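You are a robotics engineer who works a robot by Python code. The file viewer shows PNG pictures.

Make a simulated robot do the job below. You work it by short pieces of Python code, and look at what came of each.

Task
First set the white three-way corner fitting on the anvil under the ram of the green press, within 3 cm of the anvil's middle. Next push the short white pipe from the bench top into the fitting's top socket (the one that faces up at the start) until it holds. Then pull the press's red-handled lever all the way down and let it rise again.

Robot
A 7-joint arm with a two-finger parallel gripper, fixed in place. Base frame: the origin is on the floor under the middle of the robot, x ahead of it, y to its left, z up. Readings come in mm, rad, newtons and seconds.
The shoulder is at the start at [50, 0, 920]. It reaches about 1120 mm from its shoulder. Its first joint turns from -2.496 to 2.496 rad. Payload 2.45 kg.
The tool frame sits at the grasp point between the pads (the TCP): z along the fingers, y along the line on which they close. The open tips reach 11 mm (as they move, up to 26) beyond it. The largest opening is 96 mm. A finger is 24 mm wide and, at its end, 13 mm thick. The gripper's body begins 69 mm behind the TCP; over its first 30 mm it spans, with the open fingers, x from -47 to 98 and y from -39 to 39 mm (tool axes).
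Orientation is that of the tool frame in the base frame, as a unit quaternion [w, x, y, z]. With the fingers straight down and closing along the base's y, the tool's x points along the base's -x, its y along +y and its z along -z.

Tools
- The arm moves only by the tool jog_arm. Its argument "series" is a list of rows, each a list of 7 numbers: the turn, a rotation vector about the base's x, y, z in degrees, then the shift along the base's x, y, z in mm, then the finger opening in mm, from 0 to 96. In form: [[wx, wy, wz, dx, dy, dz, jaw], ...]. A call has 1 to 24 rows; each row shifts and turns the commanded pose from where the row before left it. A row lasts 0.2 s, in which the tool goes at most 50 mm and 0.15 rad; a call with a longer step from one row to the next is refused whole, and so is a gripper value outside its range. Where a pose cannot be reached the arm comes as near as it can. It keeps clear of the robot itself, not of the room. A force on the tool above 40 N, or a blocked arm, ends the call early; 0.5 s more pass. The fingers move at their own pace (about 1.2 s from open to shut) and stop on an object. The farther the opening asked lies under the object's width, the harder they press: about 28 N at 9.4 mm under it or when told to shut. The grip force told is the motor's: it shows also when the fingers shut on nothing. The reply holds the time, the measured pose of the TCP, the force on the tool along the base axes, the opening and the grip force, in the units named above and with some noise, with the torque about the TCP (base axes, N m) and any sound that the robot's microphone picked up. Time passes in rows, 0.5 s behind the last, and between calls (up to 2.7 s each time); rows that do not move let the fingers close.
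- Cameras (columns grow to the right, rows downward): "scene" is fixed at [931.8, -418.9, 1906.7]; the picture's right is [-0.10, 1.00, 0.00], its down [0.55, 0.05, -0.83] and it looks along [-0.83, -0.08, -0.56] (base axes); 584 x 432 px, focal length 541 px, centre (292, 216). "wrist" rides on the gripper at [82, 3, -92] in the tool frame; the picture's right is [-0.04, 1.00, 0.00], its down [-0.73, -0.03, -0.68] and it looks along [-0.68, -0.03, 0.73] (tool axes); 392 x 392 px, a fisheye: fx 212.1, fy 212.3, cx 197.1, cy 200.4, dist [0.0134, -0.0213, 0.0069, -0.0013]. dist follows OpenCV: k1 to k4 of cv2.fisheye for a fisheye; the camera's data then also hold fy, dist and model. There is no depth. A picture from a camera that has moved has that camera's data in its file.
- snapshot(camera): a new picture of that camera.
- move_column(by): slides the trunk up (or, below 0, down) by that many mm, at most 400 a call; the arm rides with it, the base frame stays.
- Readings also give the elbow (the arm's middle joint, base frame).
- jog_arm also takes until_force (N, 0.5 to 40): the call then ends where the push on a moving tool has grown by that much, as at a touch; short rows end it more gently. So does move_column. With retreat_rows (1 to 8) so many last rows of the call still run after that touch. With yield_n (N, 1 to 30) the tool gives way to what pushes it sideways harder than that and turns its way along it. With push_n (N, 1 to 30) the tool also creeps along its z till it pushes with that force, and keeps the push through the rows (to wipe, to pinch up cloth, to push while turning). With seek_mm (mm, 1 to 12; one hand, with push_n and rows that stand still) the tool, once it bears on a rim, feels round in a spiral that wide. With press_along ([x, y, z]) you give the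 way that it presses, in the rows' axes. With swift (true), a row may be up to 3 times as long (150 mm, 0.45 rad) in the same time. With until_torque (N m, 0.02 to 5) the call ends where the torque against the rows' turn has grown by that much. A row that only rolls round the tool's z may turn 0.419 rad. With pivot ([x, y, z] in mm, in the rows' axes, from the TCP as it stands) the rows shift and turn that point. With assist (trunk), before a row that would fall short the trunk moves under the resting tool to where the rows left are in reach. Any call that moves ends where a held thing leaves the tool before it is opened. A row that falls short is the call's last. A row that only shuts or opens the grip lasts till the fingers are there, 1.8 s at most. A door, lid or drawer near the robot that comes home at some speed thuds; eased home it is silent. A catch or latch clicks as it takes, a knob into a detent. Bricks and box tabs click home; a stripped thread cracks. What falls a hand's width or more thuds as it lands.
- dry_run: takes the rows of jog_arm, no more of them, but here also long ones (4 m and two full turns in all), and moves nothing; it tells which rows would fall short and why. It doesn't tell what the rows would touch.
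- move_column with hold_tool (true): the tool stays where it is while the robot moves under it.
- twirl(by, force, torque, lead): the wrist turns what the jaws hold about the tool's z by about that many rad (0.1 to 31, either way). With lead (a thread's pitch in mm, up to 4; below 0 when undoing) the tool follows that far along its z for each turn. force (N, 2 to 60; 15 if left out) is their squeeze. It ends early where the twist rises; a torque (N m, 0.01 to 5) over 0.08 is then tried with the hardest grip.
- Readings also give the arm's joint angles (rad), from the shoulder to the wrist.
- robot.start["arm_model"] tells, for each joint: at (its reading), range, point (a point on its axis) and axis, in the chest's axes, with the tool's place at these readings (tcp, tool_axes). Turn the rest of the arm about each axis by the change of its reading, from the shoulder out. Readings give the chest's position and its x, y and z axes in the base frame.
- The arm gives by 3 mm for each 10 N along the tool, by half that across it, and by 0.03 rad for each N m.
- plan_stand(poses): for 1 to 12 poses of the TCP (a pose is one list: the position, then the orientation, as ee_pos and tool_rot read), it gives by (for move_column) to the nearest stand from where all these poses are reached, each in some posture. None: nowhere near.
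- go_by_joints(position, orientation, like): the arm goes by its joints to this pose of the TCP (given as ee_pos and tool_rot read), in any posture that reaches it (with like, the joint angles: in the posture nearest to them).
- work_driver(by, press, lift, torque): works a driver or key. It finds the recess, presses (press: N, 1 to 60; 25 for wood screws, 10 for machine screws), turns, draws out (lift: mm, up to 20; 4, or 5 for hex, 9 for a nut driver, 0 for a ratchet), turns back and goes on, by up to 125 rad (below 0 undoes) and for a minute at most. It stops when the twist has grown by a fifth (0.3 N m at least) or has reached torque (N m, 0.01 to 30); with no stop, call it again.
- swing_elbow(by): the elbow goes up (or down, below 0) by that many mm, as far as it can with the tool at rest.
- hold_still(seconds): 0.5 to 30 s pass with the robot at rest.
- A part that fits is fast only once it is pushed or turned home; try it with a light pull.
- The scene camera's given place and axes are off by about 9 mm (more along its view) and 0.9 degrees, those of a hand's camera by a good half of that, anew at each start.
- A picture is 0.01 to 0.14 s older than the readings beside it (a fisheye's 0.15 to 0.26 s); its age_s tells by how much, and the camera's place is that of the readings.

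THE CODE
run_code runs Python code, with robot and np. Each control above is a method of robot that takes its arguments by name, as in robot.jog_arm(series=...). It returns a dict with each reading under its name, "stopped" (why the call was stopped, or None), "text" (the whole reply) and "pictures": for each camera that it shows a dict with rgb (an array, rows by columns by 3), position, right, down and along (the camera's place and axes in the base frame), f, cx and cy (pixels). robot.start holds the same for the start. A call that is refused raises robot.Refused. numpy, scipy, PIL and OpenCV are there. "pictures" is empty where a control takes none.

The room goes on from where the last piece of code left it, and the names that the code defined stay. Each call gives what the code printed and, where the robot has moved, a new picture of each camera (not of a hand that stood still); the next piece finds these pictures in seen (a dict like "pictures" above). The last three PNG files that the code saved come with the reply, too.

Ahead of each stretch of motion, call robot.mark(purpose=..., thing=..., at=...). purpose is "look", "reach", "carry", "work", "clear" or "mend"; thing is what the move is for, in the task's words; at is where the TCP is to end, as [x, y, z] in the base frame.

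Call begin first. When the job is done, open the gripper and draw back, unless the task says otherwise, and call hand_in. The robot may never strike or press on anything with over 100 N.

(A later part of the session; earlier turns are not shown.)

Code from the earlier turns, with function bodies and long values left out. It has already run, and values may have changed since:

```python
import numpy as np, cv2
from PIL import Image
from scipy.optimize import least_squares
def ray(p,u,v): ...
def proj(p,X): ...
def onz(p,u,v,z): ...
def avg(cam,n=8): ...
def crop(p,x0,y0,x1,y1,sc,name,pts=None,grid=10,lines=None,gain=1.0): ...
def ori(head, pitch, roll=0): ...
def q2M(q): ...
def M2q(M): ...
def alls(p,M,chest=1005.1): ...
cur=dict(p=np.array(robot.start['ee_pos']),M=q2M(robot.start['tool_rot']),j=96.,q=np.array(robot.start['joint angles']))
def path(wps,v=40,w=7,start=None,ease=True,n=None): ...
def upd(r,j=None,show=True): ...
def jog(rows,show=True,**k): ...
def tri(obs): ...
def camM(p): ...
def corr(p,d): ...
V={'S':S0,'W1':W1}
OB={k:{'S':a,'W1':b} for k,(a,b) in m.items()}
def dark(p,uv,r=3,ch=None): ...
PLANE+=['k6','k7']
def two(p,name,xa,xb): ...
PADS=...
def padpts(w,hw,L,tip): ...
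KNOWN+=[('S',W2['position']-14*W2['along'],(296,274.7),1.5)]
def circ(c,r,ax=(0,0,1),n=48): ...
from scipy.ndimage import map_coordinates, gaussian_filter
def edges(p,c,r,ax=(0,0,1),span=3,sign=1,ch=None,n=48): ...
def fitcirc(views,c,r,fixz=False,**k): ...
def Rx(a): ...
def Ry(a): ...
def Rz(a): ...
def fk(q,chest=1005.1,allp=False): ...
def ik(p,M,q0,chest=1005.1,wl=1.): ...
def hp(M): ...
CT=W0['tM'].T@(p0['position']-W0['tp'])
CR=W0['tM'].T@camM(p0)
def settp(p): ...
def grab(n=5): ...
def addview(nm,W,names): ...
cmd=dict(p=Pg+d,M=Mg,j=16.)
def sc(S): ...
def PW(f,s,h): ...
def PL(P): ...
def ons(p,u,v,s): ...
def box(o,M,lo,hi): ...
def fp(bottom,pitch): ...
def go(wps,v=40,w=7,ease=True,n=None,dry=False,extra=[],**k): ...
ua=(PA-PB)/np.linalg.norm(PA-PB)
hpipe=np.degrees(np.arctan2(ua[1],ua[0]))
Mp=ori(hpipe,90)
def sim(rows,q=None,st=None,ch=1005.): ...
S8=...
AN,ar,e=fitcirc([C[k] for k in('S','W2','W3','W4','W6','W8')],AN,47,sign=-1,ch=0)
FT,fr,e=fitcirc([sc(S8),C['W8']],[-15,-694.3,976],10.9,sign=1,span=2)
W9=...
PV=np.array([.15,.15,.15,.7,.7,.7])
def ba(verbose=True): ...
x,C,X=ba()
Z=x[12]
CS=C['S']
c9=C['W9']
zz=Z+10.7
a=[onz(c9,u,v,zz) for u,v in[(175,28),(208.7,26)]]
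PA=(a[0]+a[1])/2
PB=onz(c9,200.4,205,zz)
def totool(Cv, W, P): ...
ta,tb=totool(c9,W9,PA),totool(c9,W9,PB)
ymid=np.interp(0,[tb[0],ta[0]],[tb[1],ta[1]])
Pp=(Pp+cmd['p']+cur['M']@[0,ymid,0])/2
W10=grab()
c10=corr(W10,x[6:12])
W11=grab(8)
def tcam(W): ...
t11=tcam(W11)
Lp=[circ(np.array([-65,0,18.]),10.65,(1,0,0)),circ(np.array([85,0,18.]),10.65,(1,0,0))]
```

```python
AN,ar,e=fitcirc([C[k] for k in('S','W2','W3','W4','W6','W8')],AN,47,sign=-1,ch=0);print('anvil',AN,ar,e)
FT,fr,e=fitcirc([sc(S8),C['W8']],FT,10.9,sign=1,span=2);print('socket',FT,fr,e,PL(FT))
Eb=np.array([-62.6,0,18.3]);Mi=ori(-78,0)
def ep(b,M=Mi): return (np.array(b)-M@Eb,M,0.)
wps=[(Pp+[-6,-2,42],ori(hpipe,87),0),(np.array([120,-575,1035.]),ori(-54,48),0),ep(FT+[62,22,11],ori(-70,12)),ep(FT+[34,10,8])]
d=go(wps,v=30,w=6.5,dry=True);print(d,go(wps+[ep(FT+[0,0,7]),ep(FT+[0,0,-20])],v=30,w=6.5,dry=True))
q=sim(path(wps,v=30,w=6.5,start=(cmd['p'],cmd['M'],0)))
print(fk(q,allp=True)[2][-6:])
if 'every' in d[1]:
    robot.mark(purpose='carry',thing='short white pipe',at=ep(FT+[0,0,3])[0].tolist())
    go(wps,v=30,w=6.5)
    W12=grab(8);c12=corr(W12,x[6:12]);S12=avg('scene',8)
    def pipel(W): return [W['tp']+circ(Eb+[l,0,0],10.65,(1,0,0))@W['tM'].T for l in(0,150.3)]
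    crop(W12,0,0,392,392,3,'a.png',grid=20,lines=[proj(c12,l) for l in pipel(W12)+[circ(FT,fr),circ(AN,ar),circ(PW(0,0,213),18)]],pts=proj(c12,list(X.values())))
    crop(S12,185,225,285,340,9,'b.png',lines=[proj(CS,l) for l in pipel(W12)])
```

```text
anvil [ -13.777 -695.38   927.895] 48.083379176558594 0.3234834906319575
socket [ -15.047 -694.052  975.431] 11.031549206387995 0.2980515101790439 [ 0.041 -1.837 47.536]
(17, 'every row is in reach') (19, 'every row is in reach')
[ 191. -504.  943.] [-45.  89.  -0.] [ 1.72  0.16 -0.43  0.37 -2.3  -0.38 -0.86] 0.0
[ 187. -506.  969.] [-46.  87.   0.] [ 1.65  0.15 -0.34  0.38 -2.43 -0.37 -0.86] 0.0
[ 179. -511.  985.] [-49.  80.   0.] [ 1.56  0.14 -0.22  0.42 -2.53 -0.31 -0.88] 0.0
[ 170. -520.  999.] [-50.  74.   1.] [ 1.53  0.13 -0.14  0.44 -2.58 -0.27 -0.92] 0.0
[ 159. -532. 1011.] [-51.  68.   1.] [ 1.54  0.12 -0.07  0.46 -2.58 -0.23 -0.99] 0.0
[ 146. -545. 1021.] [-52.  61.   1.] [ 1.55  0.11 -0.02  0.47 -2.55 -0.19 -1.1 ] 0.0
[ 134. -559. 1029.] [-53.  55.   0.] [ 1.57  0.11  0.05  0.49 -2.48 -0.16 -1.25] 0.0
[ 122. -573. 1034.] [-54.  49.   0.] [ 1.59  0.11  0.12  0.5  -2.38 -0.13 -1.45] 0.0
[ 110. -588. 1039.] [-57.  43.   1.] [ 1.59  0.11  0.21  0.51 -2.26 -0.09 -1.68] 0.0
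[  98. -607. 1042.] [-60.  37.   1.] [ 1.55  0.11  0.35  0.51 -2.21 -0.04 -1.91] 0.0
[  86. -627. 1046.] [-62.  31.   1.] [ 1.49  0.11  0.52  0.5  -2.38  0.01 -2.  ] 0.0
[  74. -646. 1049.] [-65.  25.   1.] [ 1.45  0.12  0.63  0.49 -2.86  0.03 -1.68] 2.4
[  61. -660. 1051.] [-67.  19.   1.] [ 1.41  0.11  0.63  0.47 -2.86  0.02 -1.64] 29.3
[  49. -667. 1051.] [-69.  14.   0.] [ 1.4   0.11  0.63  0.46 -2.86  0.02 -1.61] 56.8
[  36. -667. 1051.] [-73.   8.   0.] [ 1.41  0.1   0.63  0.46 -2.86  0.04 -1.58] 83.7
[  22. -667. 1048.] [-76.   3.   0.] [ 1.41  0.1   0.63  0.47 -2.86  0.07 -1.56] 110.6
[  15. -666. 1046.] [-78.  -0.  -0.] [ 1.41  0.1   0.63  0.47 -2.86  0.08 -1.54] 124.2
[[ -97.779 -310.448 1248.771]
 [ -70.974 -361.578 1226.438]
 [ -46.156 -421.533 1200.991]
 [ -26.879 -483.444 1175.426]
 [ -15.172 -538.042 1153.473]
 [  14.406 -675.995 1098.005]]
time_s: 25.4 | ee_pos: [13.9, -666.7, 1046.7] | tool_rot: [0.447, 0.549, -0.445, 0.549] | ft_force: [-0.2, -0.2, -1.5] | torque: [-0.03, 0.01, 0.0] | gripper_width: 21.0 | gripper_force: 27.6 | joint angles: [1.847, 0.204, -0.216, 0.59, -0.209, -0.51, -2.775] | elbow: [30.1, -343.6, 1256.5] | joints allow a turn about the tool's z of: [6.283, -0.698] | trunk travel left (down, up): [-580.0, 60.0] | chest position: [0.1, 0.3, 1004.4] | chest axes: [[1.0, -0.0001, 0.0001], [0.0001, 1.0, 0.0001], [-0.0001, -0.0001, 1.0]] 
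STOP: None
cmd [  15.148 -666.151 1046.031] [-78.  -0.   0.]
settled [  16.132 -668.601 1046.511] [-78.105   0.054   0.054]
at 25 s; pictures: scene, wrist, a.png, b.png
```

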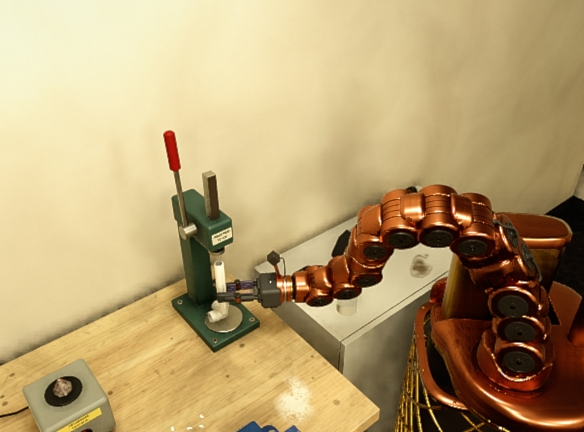

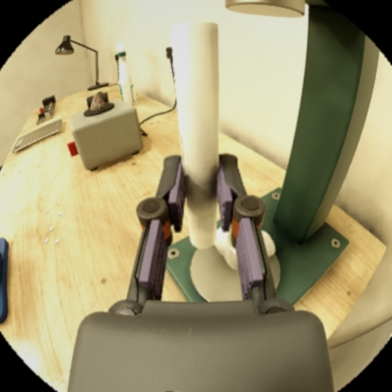

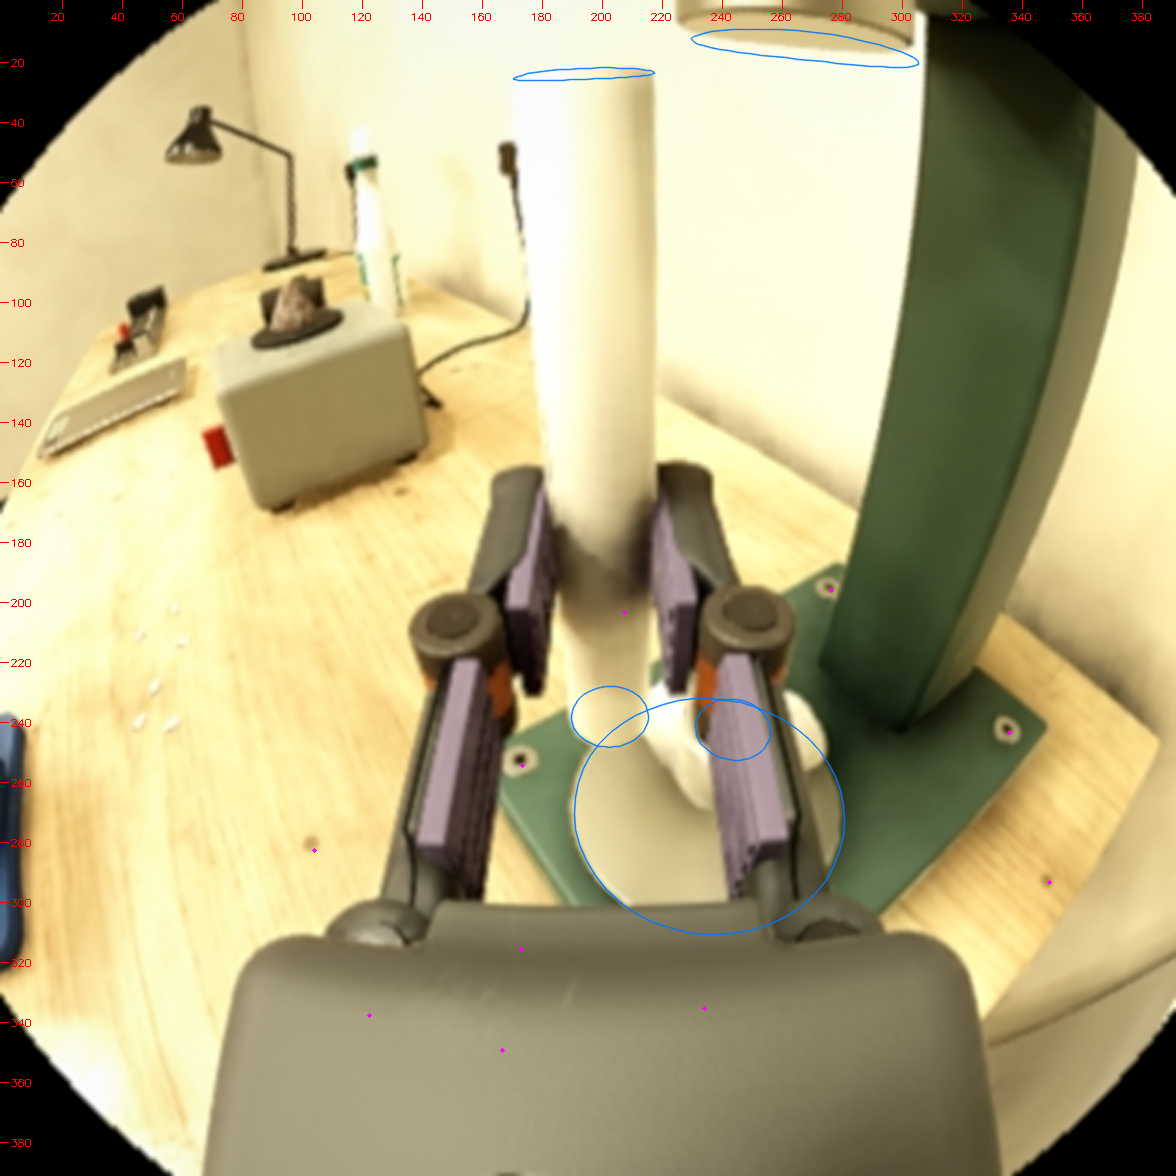

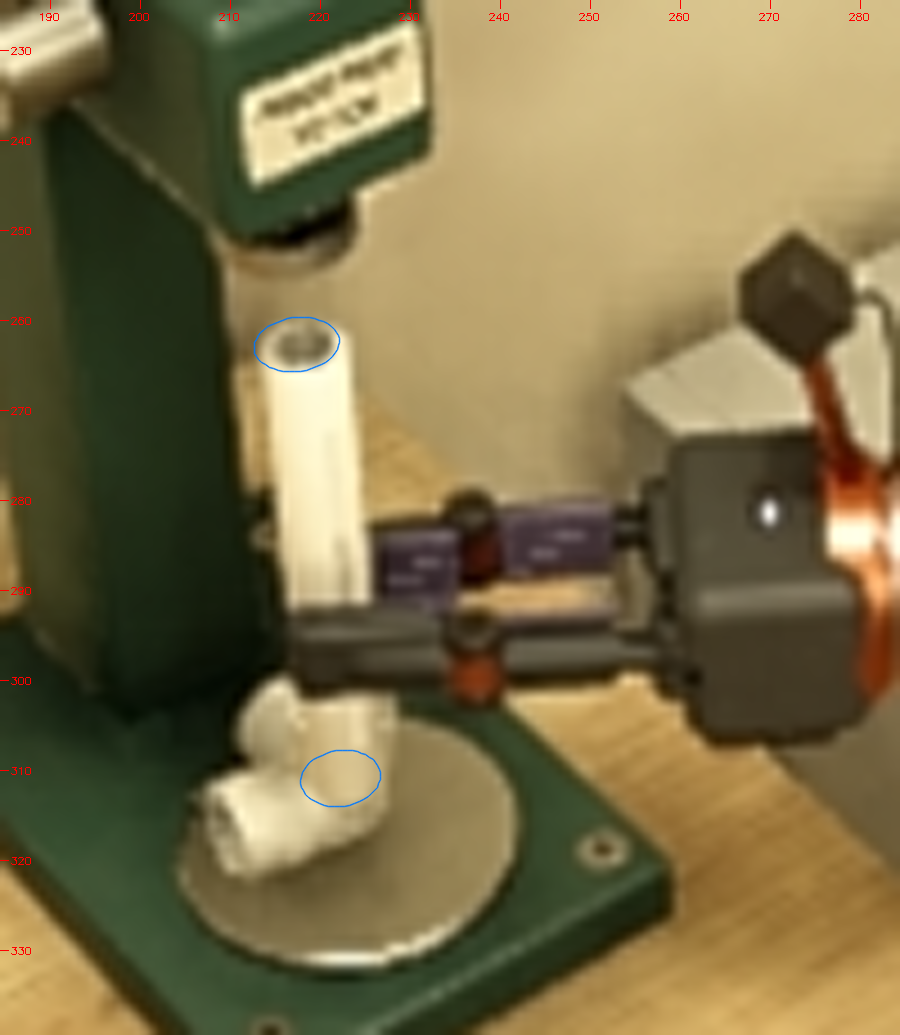

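```python
def pnp(W,names,show=True):
    c=corr(W,x[6:12]);uv=[]
    for n in names:
        r_={'k5':5,'b2':3,'b3':2,'b4':2}.get(n,4)
        p0_=proj(c,X[n])[0]
        if n[0]=='b':
            g=gaussian_filter(W['rgb'][...,0].astype(float),1)-gaussian_filter(W['rgb'][...,0].astype(float),2.2)
            u,v=np.round(p0_).astype(int);w_=g[v-2:v+3,u-2:u+3];i,j=np.unravel_index(w_.argmin(),w_.shape);p0_=(u-2+j,v-2+i)
        uv.append(dark(W,dark(W,p0_,r_),r_))
    uv=np.array(uv);P=np.array([X[n] for n in names])
    s=least_squares(lambda d:np.r_[(proj(corr(c,d),P)-uv).ravel()/.25,d/[.15,.15,.15,1.2,1.2,1.2]],np.zeros(6),loss='soft_l1')
    c2=corr(c,s.x);t=tcam(W);M=camM(c2)@np.linalg.inv(camM(t));tp=c2['position']-M@t['position']
    if show: print('pnp res',(proj(c2,P)-uv).round(1).tolist(),'tp',tp,hp(M),'end-FT',tp+M@Eb-FT)
    c2['tp']=tp;c2['tM']=M;return c2
c12=pnp(W12,['k5','k6','b2','b3','b4'])
print('scene top',proj(CS,c12['tp']+c12['tM']@(Eb+[150.3,0,0])),dark(S12,(218,262.7),4),'socket',proj(CS,FT),dark(S8,(222.3,303),5))
off=c12['tp']-cmd['p'];print(off)
t=ep(FT+[0,0,4]-.5*off)
go([ep(FT+[10,3,7]),t],v=12)
W13=grab(8);S13=avg('scene',10);c13=pnp(W13,['k5','k6','b3','b4'])
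crop(W13,170,205,235,280,13,'a.png',grid=5,lines=[proj(c13,l) for l in pipel(c13)+[circ(FT,fr),circ(FT,14.4)]],gain=2)
crop(W13,170,205,235,280,13,'c.png',grid=5,gain=2)
crop(S13,200,240,250,325,12,'b.png',gain=1.5,grid=5)
```

```text
pnp res [[0.0, 0.1], [-0.1, -0.1], [-0.0, 0.1], [0.1, -0.1], [0.0, 0.0]] tp [  15.193 -667.298 1045.553] [-77.946   0.08    0.241] end-FT [33.781  8.884  7.489]
scene top [[218.083 262.902]] (np.float64(218.4), np.float64(262.44)) socket [[222.522 303.22 ]] (np.float64(220.34), np.float64(297.49))
[ 0.044 -1.147 -0.478]
time_s: 26.4 | ee_pos: [-18.1, -677.0, 1041.1] | tool_rot: [0.445, 0.549, -0.445, 0.549] | ft_force: [-0.4, 1.0, 0.1] | torque: [-0.05, -0.04, -0.02] | gripper_width: 21.0 | gripper_force: 28.1 | joint angles: [1.965, 0.215, -0.335, 0.569, -0.14, -0.517, -2.615] | elbow: [29.3, -349.3, 1238.6] | joints allow a turn about the tool's z of: [6.283, -0.698] | trunk travel left (down, up): [-580.0, 60.0] | chest position: [0.1, 0.3, 1005.2] | chest axes: [[1.0, 0.0001, 0.0001], [-0.0001, 1.0, 0.0002], [-0.0001, -0.0002, 1.0]] 
STOP: None
cmd [ -18.874 -675.578 1042.27 ] [-78.  -0.   0.]
settled [ -18.479 -677.239 1042.677] [-78.027   0.012   0.088]
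pnp res [[-0.3, 0.2], [-5.8, -0.7], [2.2, -2.8], [0.1, 2.7]] tp [ -18.789 -672.921 1047.664] [-77.903  -0.155  -0.041] end-FT [0.169 3.077 9.682]
at 26 s; pictures: scene, wrist, a.png, c.png, b.png
```

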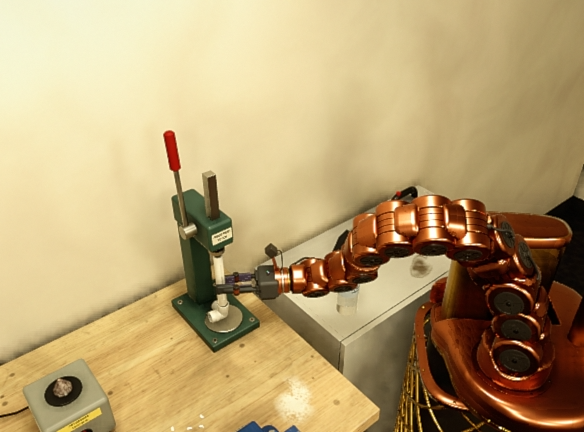

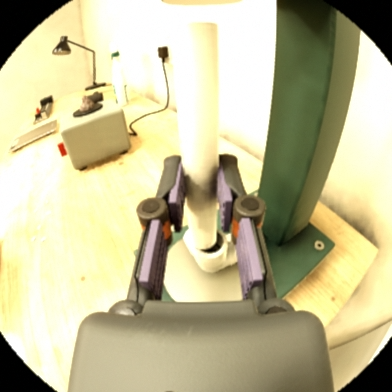

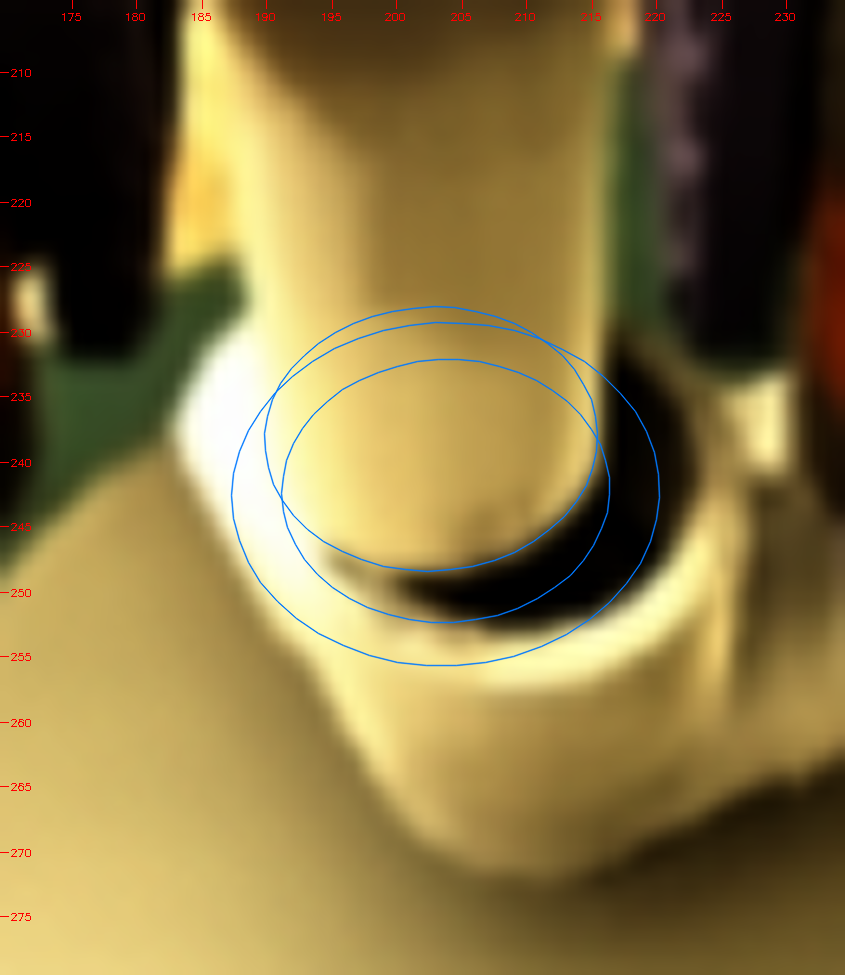

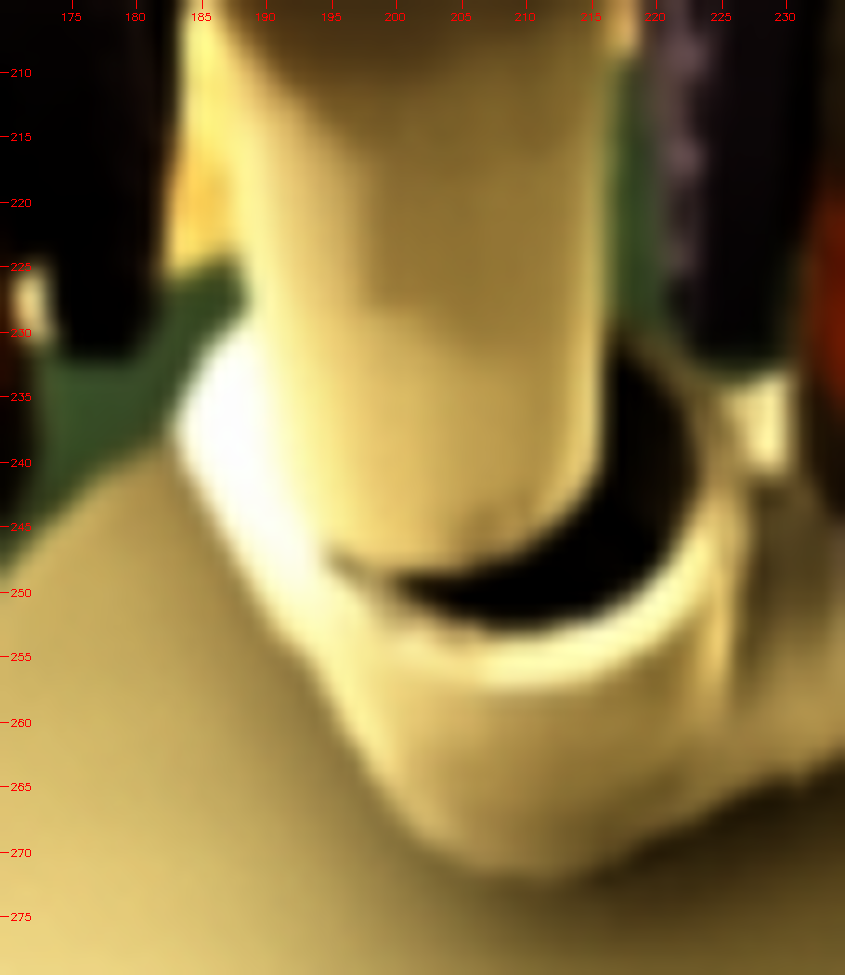

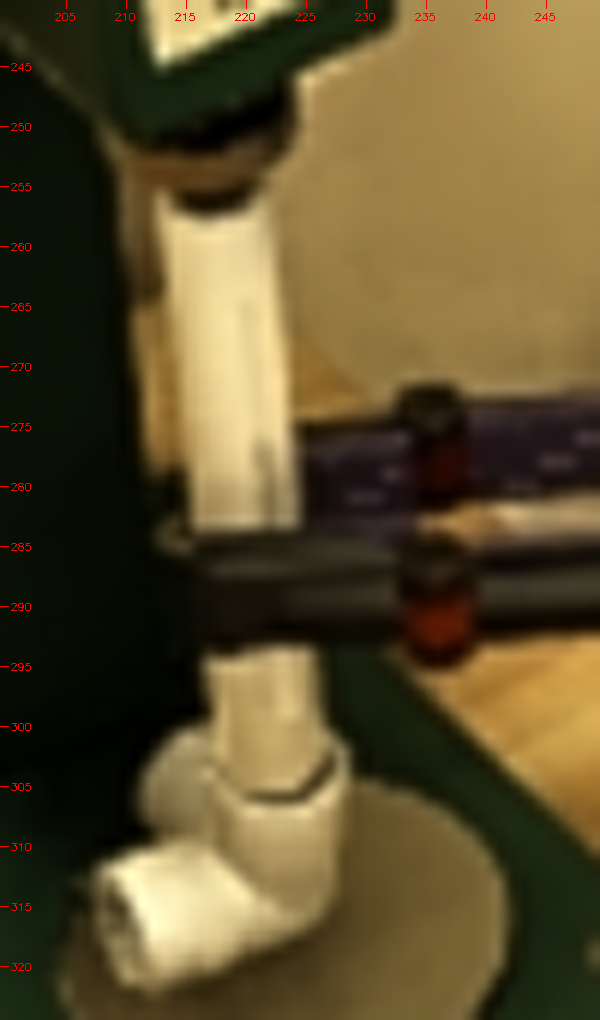

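```python
c13=corr(W13,x[6:12])
crop(W13,0,0,392,392,3,'a.png',grid=20,lines=[proj(c13,l) for l in pipel(W13)+[circ(FT,fr),circ(AN,ar),circ(PW(0,0,216),18)]],pts=proj(c13,list(X.values())),gain=2.5)
ims=[]
for S in(S8,S12,S13):
    ims.append(cv2.resize(S['rgb'][285:335,200:240],None,fx=10,fy=10,interpolation=cv2.INTER_CUBIC))
Image.fromarray(np.hstack(ims)).save('b.png')
ims=[]
for i in range(3):
    p=robot.snapshot(camera='wrist')['pictures']['wrist'];print(p['age_s'],p['position']);ims.append(cv2.resize(p['rgb'][205:280,175:235],None,fx=6,fy=6,interpolation=cv2.INTER_CUBIC))
Image.fromarray(np.hstack(ims)).save('c.png')
```

```text
0.223 [ -40.2 -587.3 1124.3]
0.223 [ -40.2 -587.3 1124.3]
0.223 [ -40.2 -587.3 1124.3]
at 26 s; pictures: a.png, b.png, c.png
```

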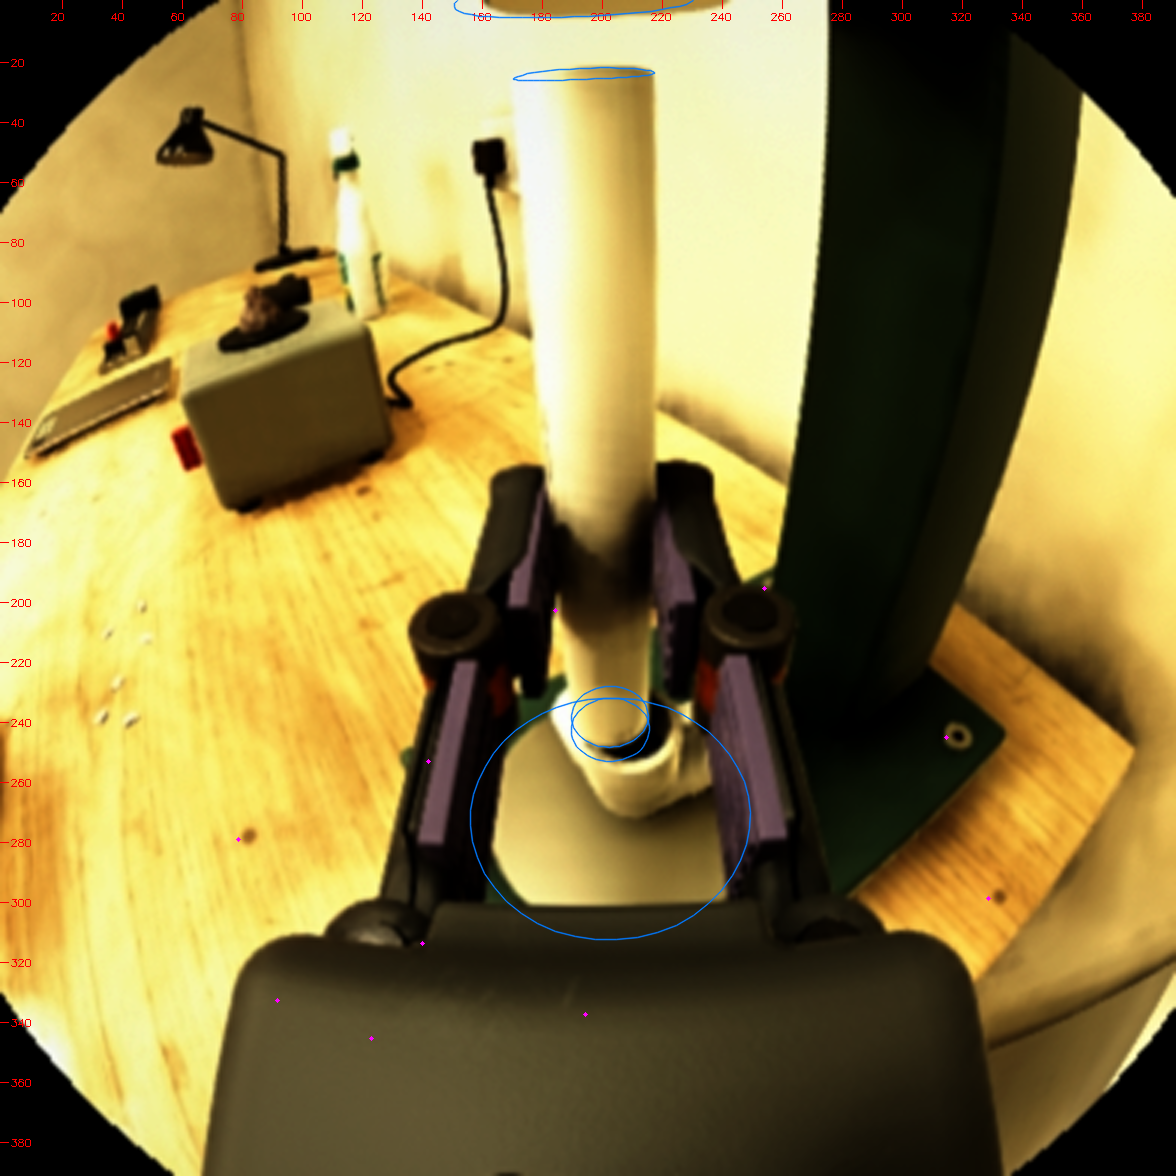

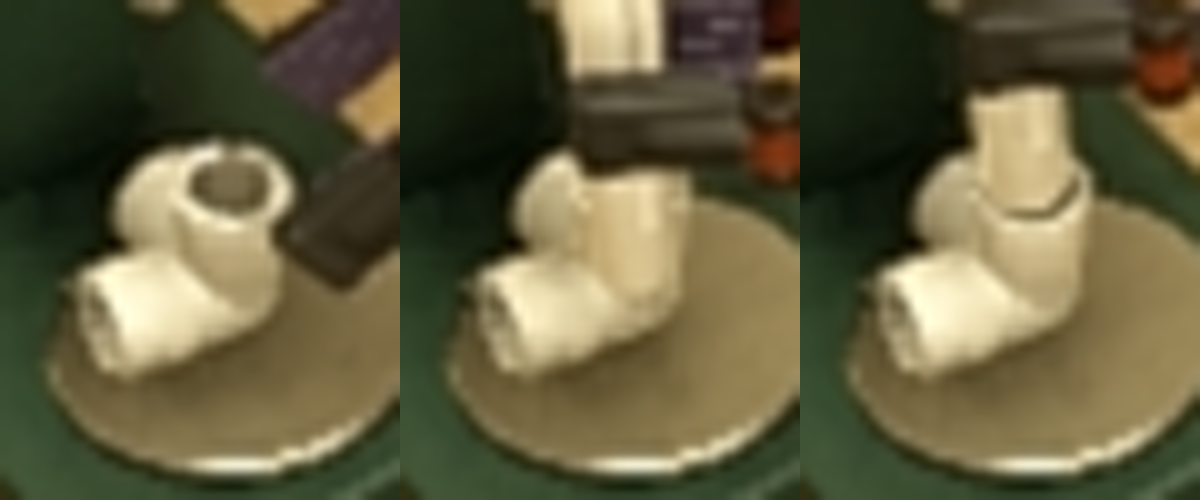

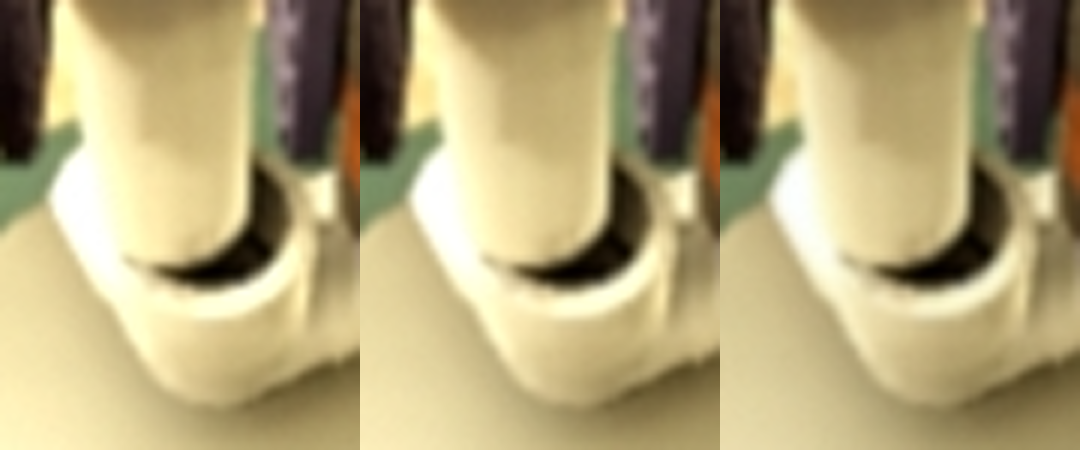

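```python
upd(robot.hold_still(seconds=0.5))
W13=grab(8);S13=avg('scene',10);c13=corr(W13,x[6:12])
crop(W13,0,0,392,392,3,'a.png',grid=20,lines=[proj(c13,l) for l in pipel(W13)+[circ(FT,fr),circ(AN,ar),circ(PW(0,0,216),18)]],pts=proj(c13,list(X.values())),gain=2.5)
crop(W13,170,205,235,280,13,'c.png',grid=5,gain=1.5)
crop(S13,205,275,240,320,22,'b.png',gain=1.,grid=5)
```

```text
time_s: 26.9 | ee_pos: [-18.1, -676.6, 1041.6] | tool_rot: [0.447, 0.548, -0.445, 0.549] | ft_force: [-0.6, -0.8, -0.3] | mean force: [-0.06, -0.3, -0.66] | torque: [0.03, 0.05, -0.02] | gripper_width: 21.0 | gripper_force: 27.7 | joint angles: [1.962, 0.213, -0.333, 0.571, -0.138, -0.517, -2.616] | elbow: [29.3, -349.3, 1238.6] | trunk travel left (down, up): [-580.0, 60.0] | chest position: [0.1, 0.4, 1005.1] | chest axes: [[1.0, 0.0, 0.0001], [0.0, 1.0, 0.0001], [-0.0001, -0.0001, 1.0]] 
STOP: None
settled [ -18.419 -676.941 1043.152] [-78.138  -0.034   0.072]
at 27 s; pictures: scene, wrist, a.png, c.png, b.png
```

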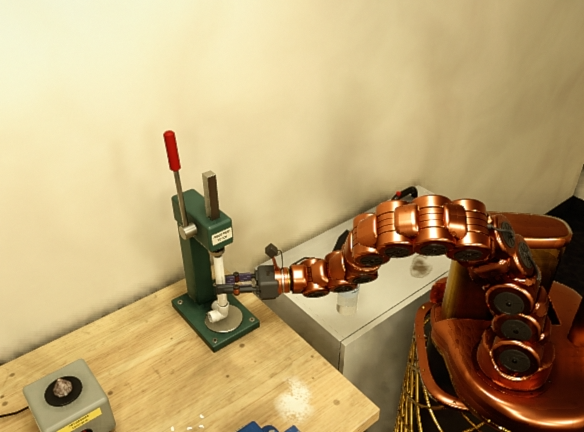

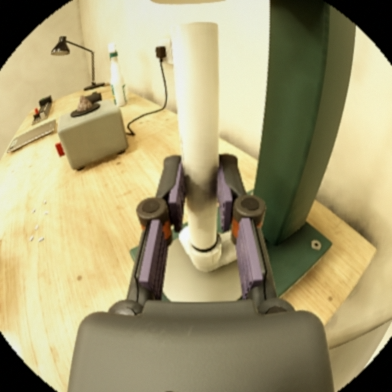

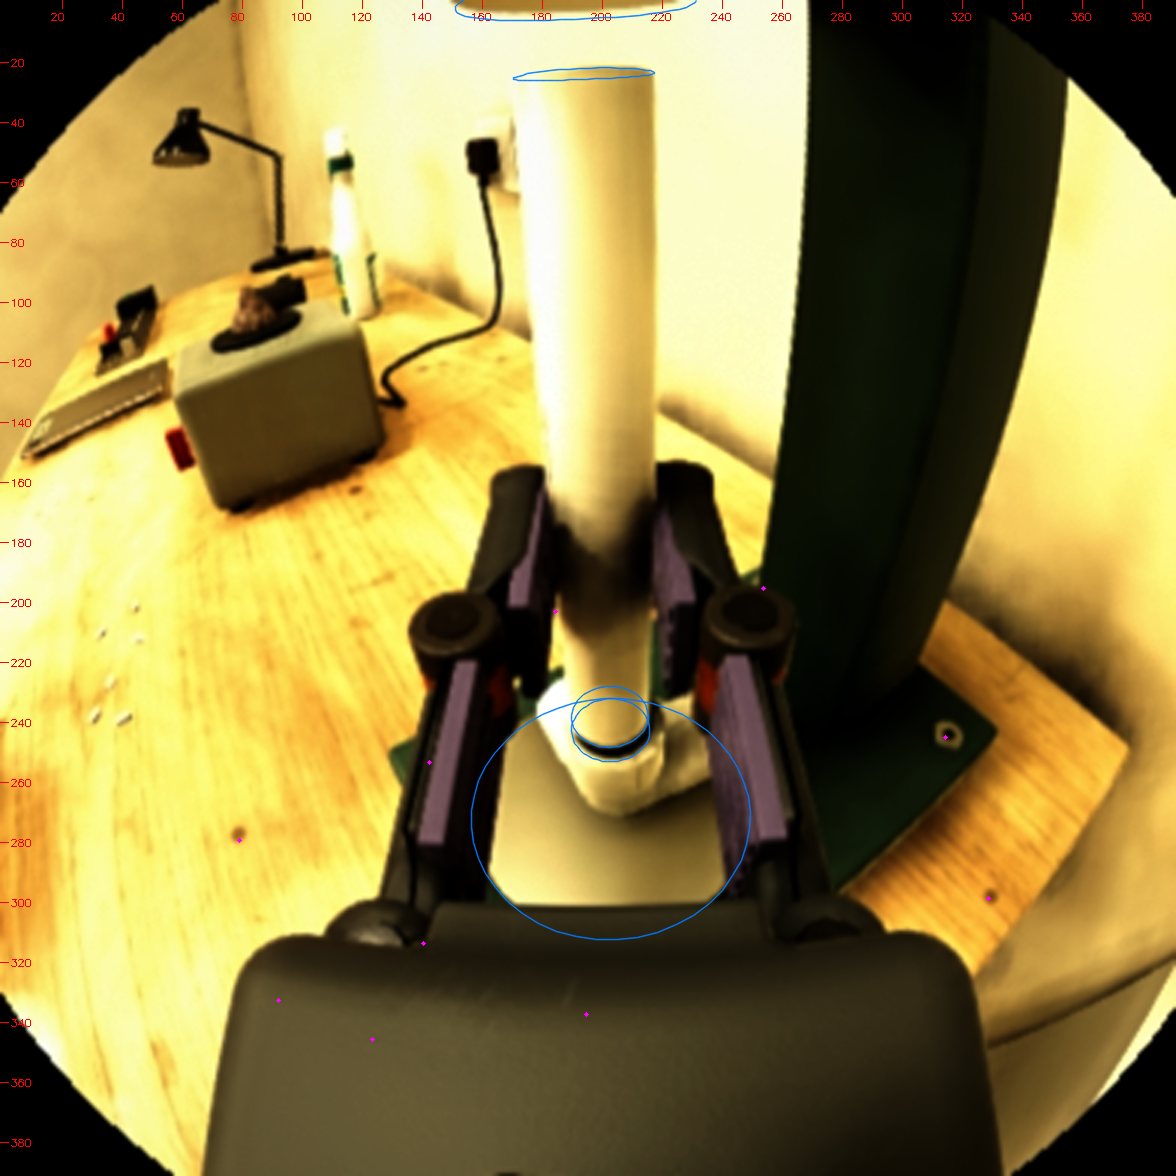

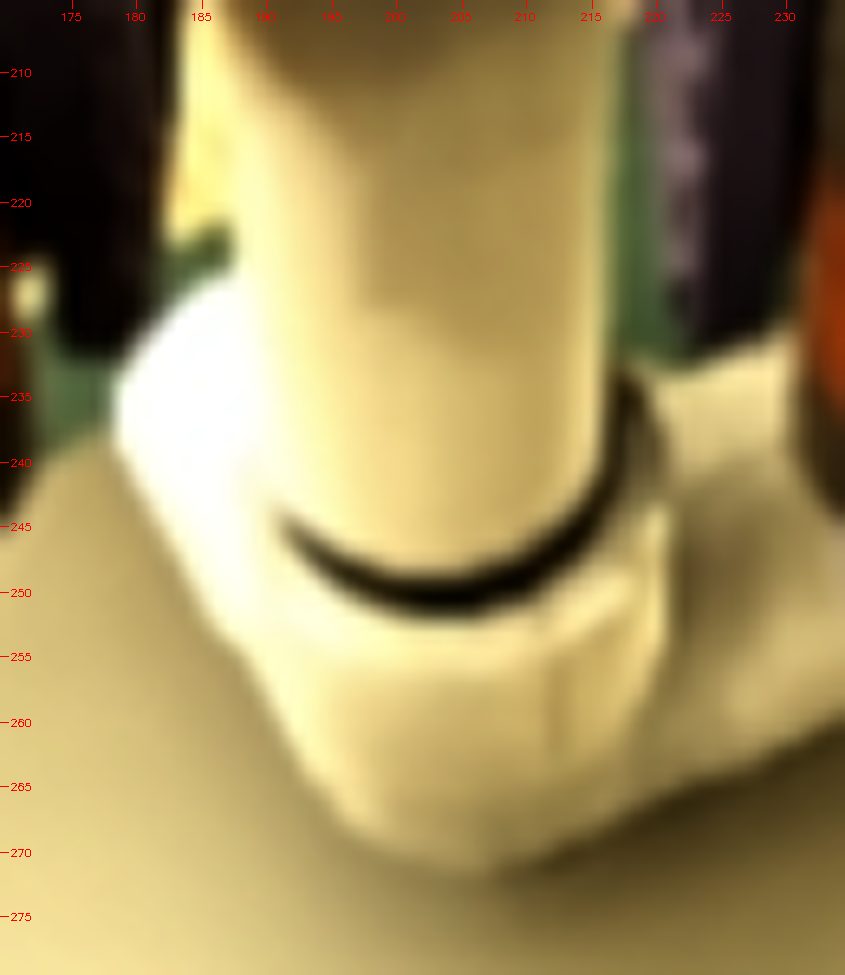

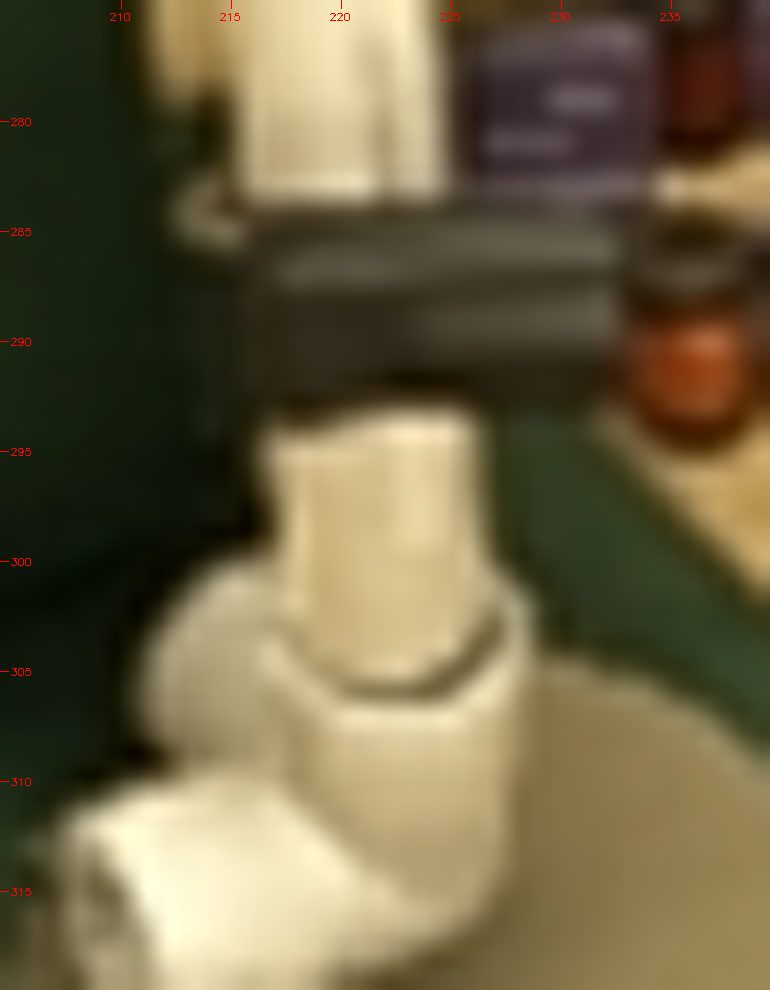

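```python
robot.mark(purpose='work',thing='short white pipe',at=(cmd['p']+[0,0,-20]).tolist())
p1=cmd['p']+Mi@[0,.8,-1.1]+[0,0,-1]
r=go([(p1,Mi,0),(p1+[0,0,-9],Mi,0)],v=1.5,ease=False,until_force=4,extra=[[0,0,0,0,0,0,0]]*2)
W14=grab(6);S14=avg('scene',8)
crop(W14,170,205,235,280,13,'c.png',grid=5,gain=1.5)
crop(S14,200,245,245,325,12,'b.png',gain=1.,grid=5)
```

```text
time_s: 29.1 | ee_pos: [-19.7, -674.6, 1032.7] | tool_rot: [0.447, 0.548, -0.444, 0.55] | ft_force: [-0.4, 0.2, 2.3] | mean force: [-0.4, -0.44, 2.5] | torque: [-0.05, 0.0, 0.0] | gripper_width: 21.0 | gripper_force: 27.9 | joint angles: [1.965, 0.222, -0.337, 0.572, -0.124, -0.527, -2.625] | elbow: [29.7, -353.2, 1231.2] | joints allow a turn about the tool's z of: [6.283, -0.698] | trunk travel left (down, up): [-580.0, 60.0] | chest position: [0.1, 0.5, 1005.1] | chest axes: [[1.0, 0.0, 0.0001], [0.0, 1.0, 0.0], [-0.0001, 0.0, 1.0]] 
STOP: None
cmd [ -19.885 -674.668 1032.27 ] [-78.  -0.   0.]
settled [ -19.368 -675.96  1033.561] [-77.995  -0.226   0.094]
at 29 s; pictures: scene, wrist, c.png, b.png
```

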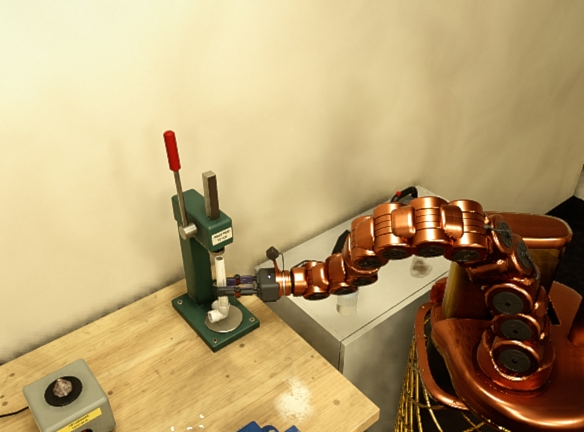

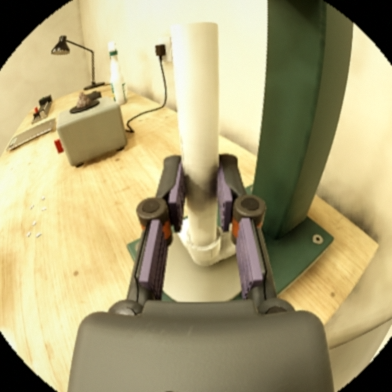

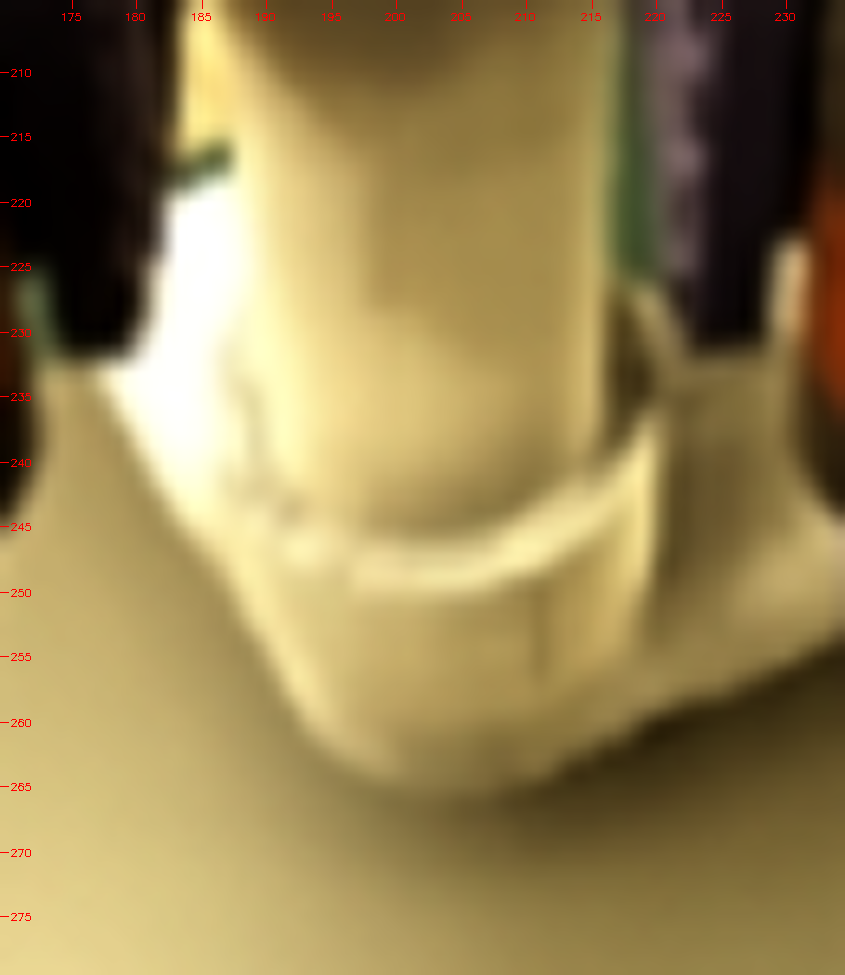

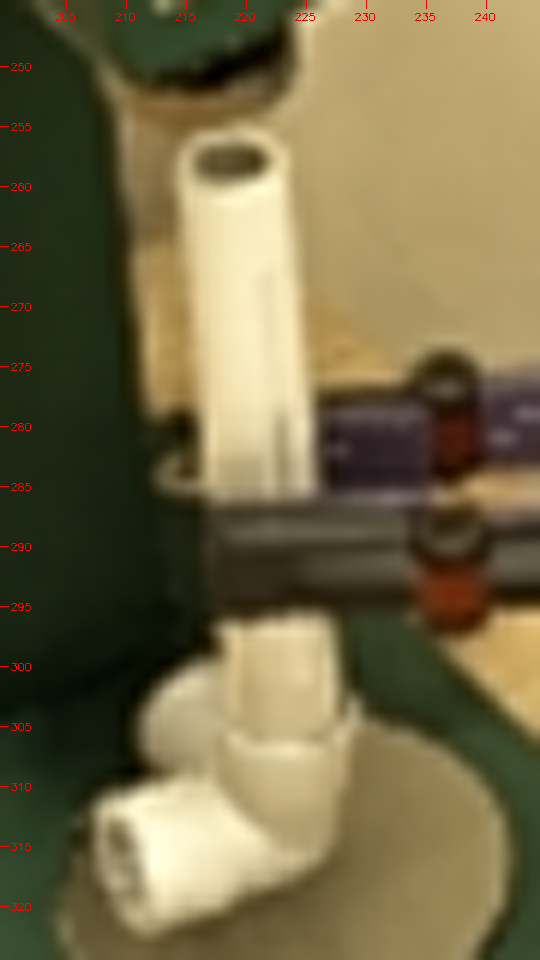

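```python
r=go([(cmd['p']+[0,0,-18],Mi,0)],v=1.5,ease=False,until_force=24)
upd(robot.hold_still(seconds=0.5))
W15=grab(6);S15=avg('scene',8)
crop(W15,130,0,270,280,4,'c.png',gain=1.5,lines=[proj(corr(W15,x[6:12]),l) for l in pipel(W15)])
crop(S15,200,245,245,325,12,'b.png',gain=1.,grid=5)
```

```text
time_s: 31.8 | ee_pos: [-20.0, -675.0, 1020.9] | tool_rot: [0.452, 0.543, -0.438, 0.555] | ft_force: [1.1, -0.6, 13.4] | torque: [-0.47, -0.09, -0.01] | gripper_width: 21.0 | gripper_force: 27.9 | joint angles: [1.969, 0.236, -0.34, 0.571, -0.094, -0.543, -2.648] | elbow: [26.2, -360.8, 1216.8] | joints allow a turn about the tool's z of: [6.283, -0.698] | trunk travel left (down, up): [-580.0, 60.0] | chest position: [0.2, 0.9, 1005.3] | chest axes: [[1.0, 0.0, 0.0], [0.0, 1.0, -0.0004], [0.0, 0.0004, 1.0]] | heard: snap 
STOP: None
cmd [ -19.885 -674.668 1014.27 ] [-78.  -0.   0.]
time_s: 32.3 | ee_pos: [-20.2, -674.9, 1020.9] | tool_rot: [0.451, 0.544, -0.438, 0.556] | ft_force: [0.4, -0.5, 13.8] | mean force: [0.92, -1.16, 14.07] | torque: [-0.45, -0.06, 0.02] | gripper_width: 21.0 | gripper_force: 27.9 | joint angles: [1.97, 0.236, -0.34, 0.571, -0.096, -0.543, -2.646] | elbow: [25.3, -359.0, 1212.8] | trunk travel left (down, up): [-580.0, 60.0] | chest position: [0.2, 0.9, 1005.2] | chest axes: [[1.0, 0.0001, 0.0], [-0.0001, 1.0, -0.0005], [0.0, 0.0005, 1.0]] 
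STOP: None
settled [ -19.544 -677.178 1022.17 ] [-77.906  -1.336   0.197]
at 32 s; pictures: scene, wrist, c.png, b.png
```

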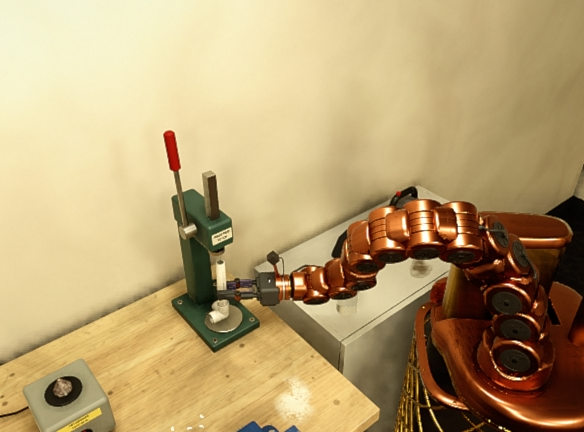

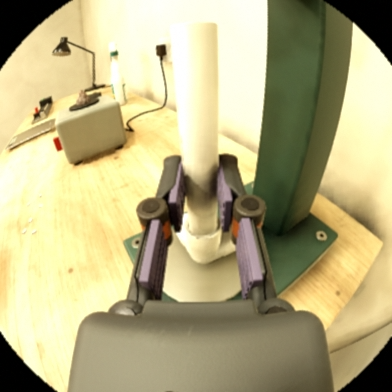

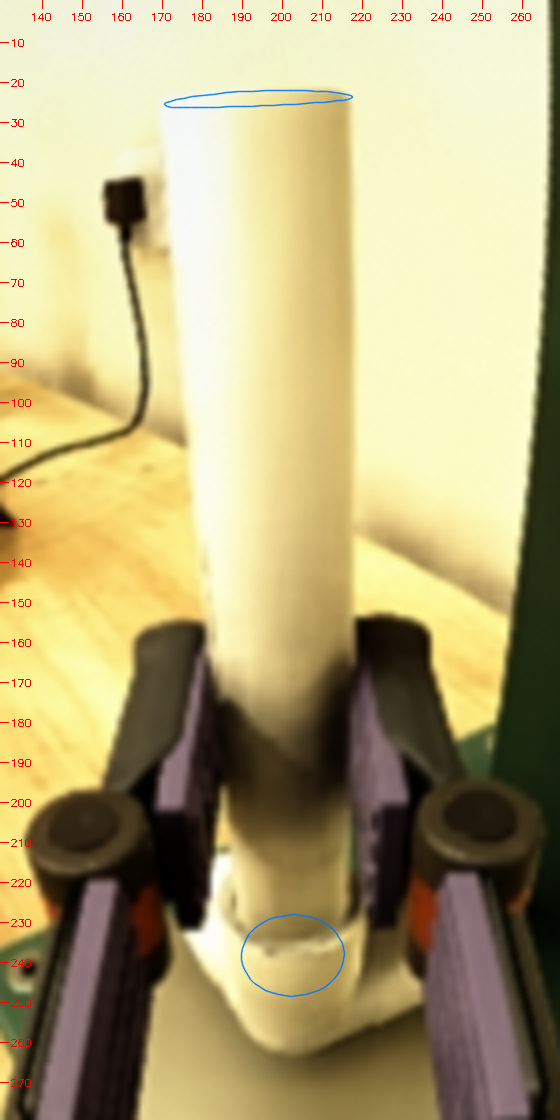

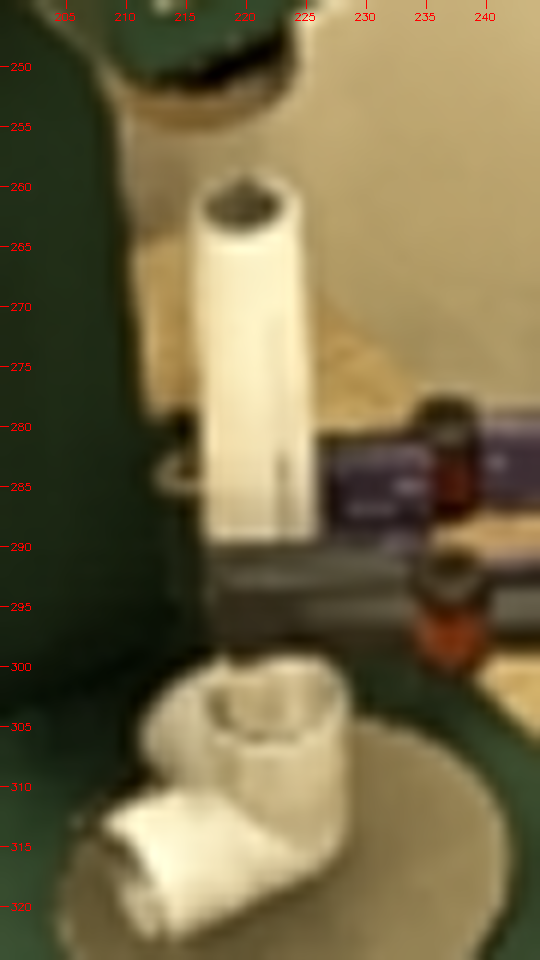

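```python
r=go([(cmd['p']+[0,0,-3.5],ori(-78,1.2),0)],v=1.2,ease=False,until_force=12,extra=[[0,0,0,0,0,0,0]]*2)
W16=grab(6);S16=avg('scene',8)
Image.fromarray(np.hstack([cv2.resize(W['rgb'][205:280,165:245],None,fx=7,fy=7,interpolation=cv2.INTER_CUBIC) for W in(W15,W16)])).save('a.png')
crop(S16,200,245,245,325,12,'b.png',gain=1.,grid=5)
```

```text
time_s: 33.5 | ee_pos: [-20.0, -675.0, 1020.9] | tool_rot: [0.452, 0.543, -0.442, 0.552] | ft_force: [1.1, 0.0, 23.9] | mean force: [0.28, 0.19, 23.37] | torque: [-0.59, -0.01, 0.03] | gripper_width: 21.0 | gripper_force: 27.9 | joint angles: [1.963, 0.236, -0.34, 0.571, -0.091, -0.538, -2.644] | elbow: [27.2, -360.4, 1215.6] | joints allow a turn about the tool's z of: [6.283, -0.698] | trunk travel left (down, up): [-580.0, 60.0] | chest position: [1.3, 0.8, 1005.2] | chest axes: [[1.0, -0.0001, 0.0], [0.0001, 1.0, -0.001], [0.0, 0.001, 1.0]] 
STOP: None
cmd [ -19.885 -674.668 1010.77 ] [-78.    1.2   0. ]
settled [ -18.096 -677.256 1022.703] [-78.182  -1.048   0.073]
at 34 s; pictures: scene, wrist, a.png, b.png
```

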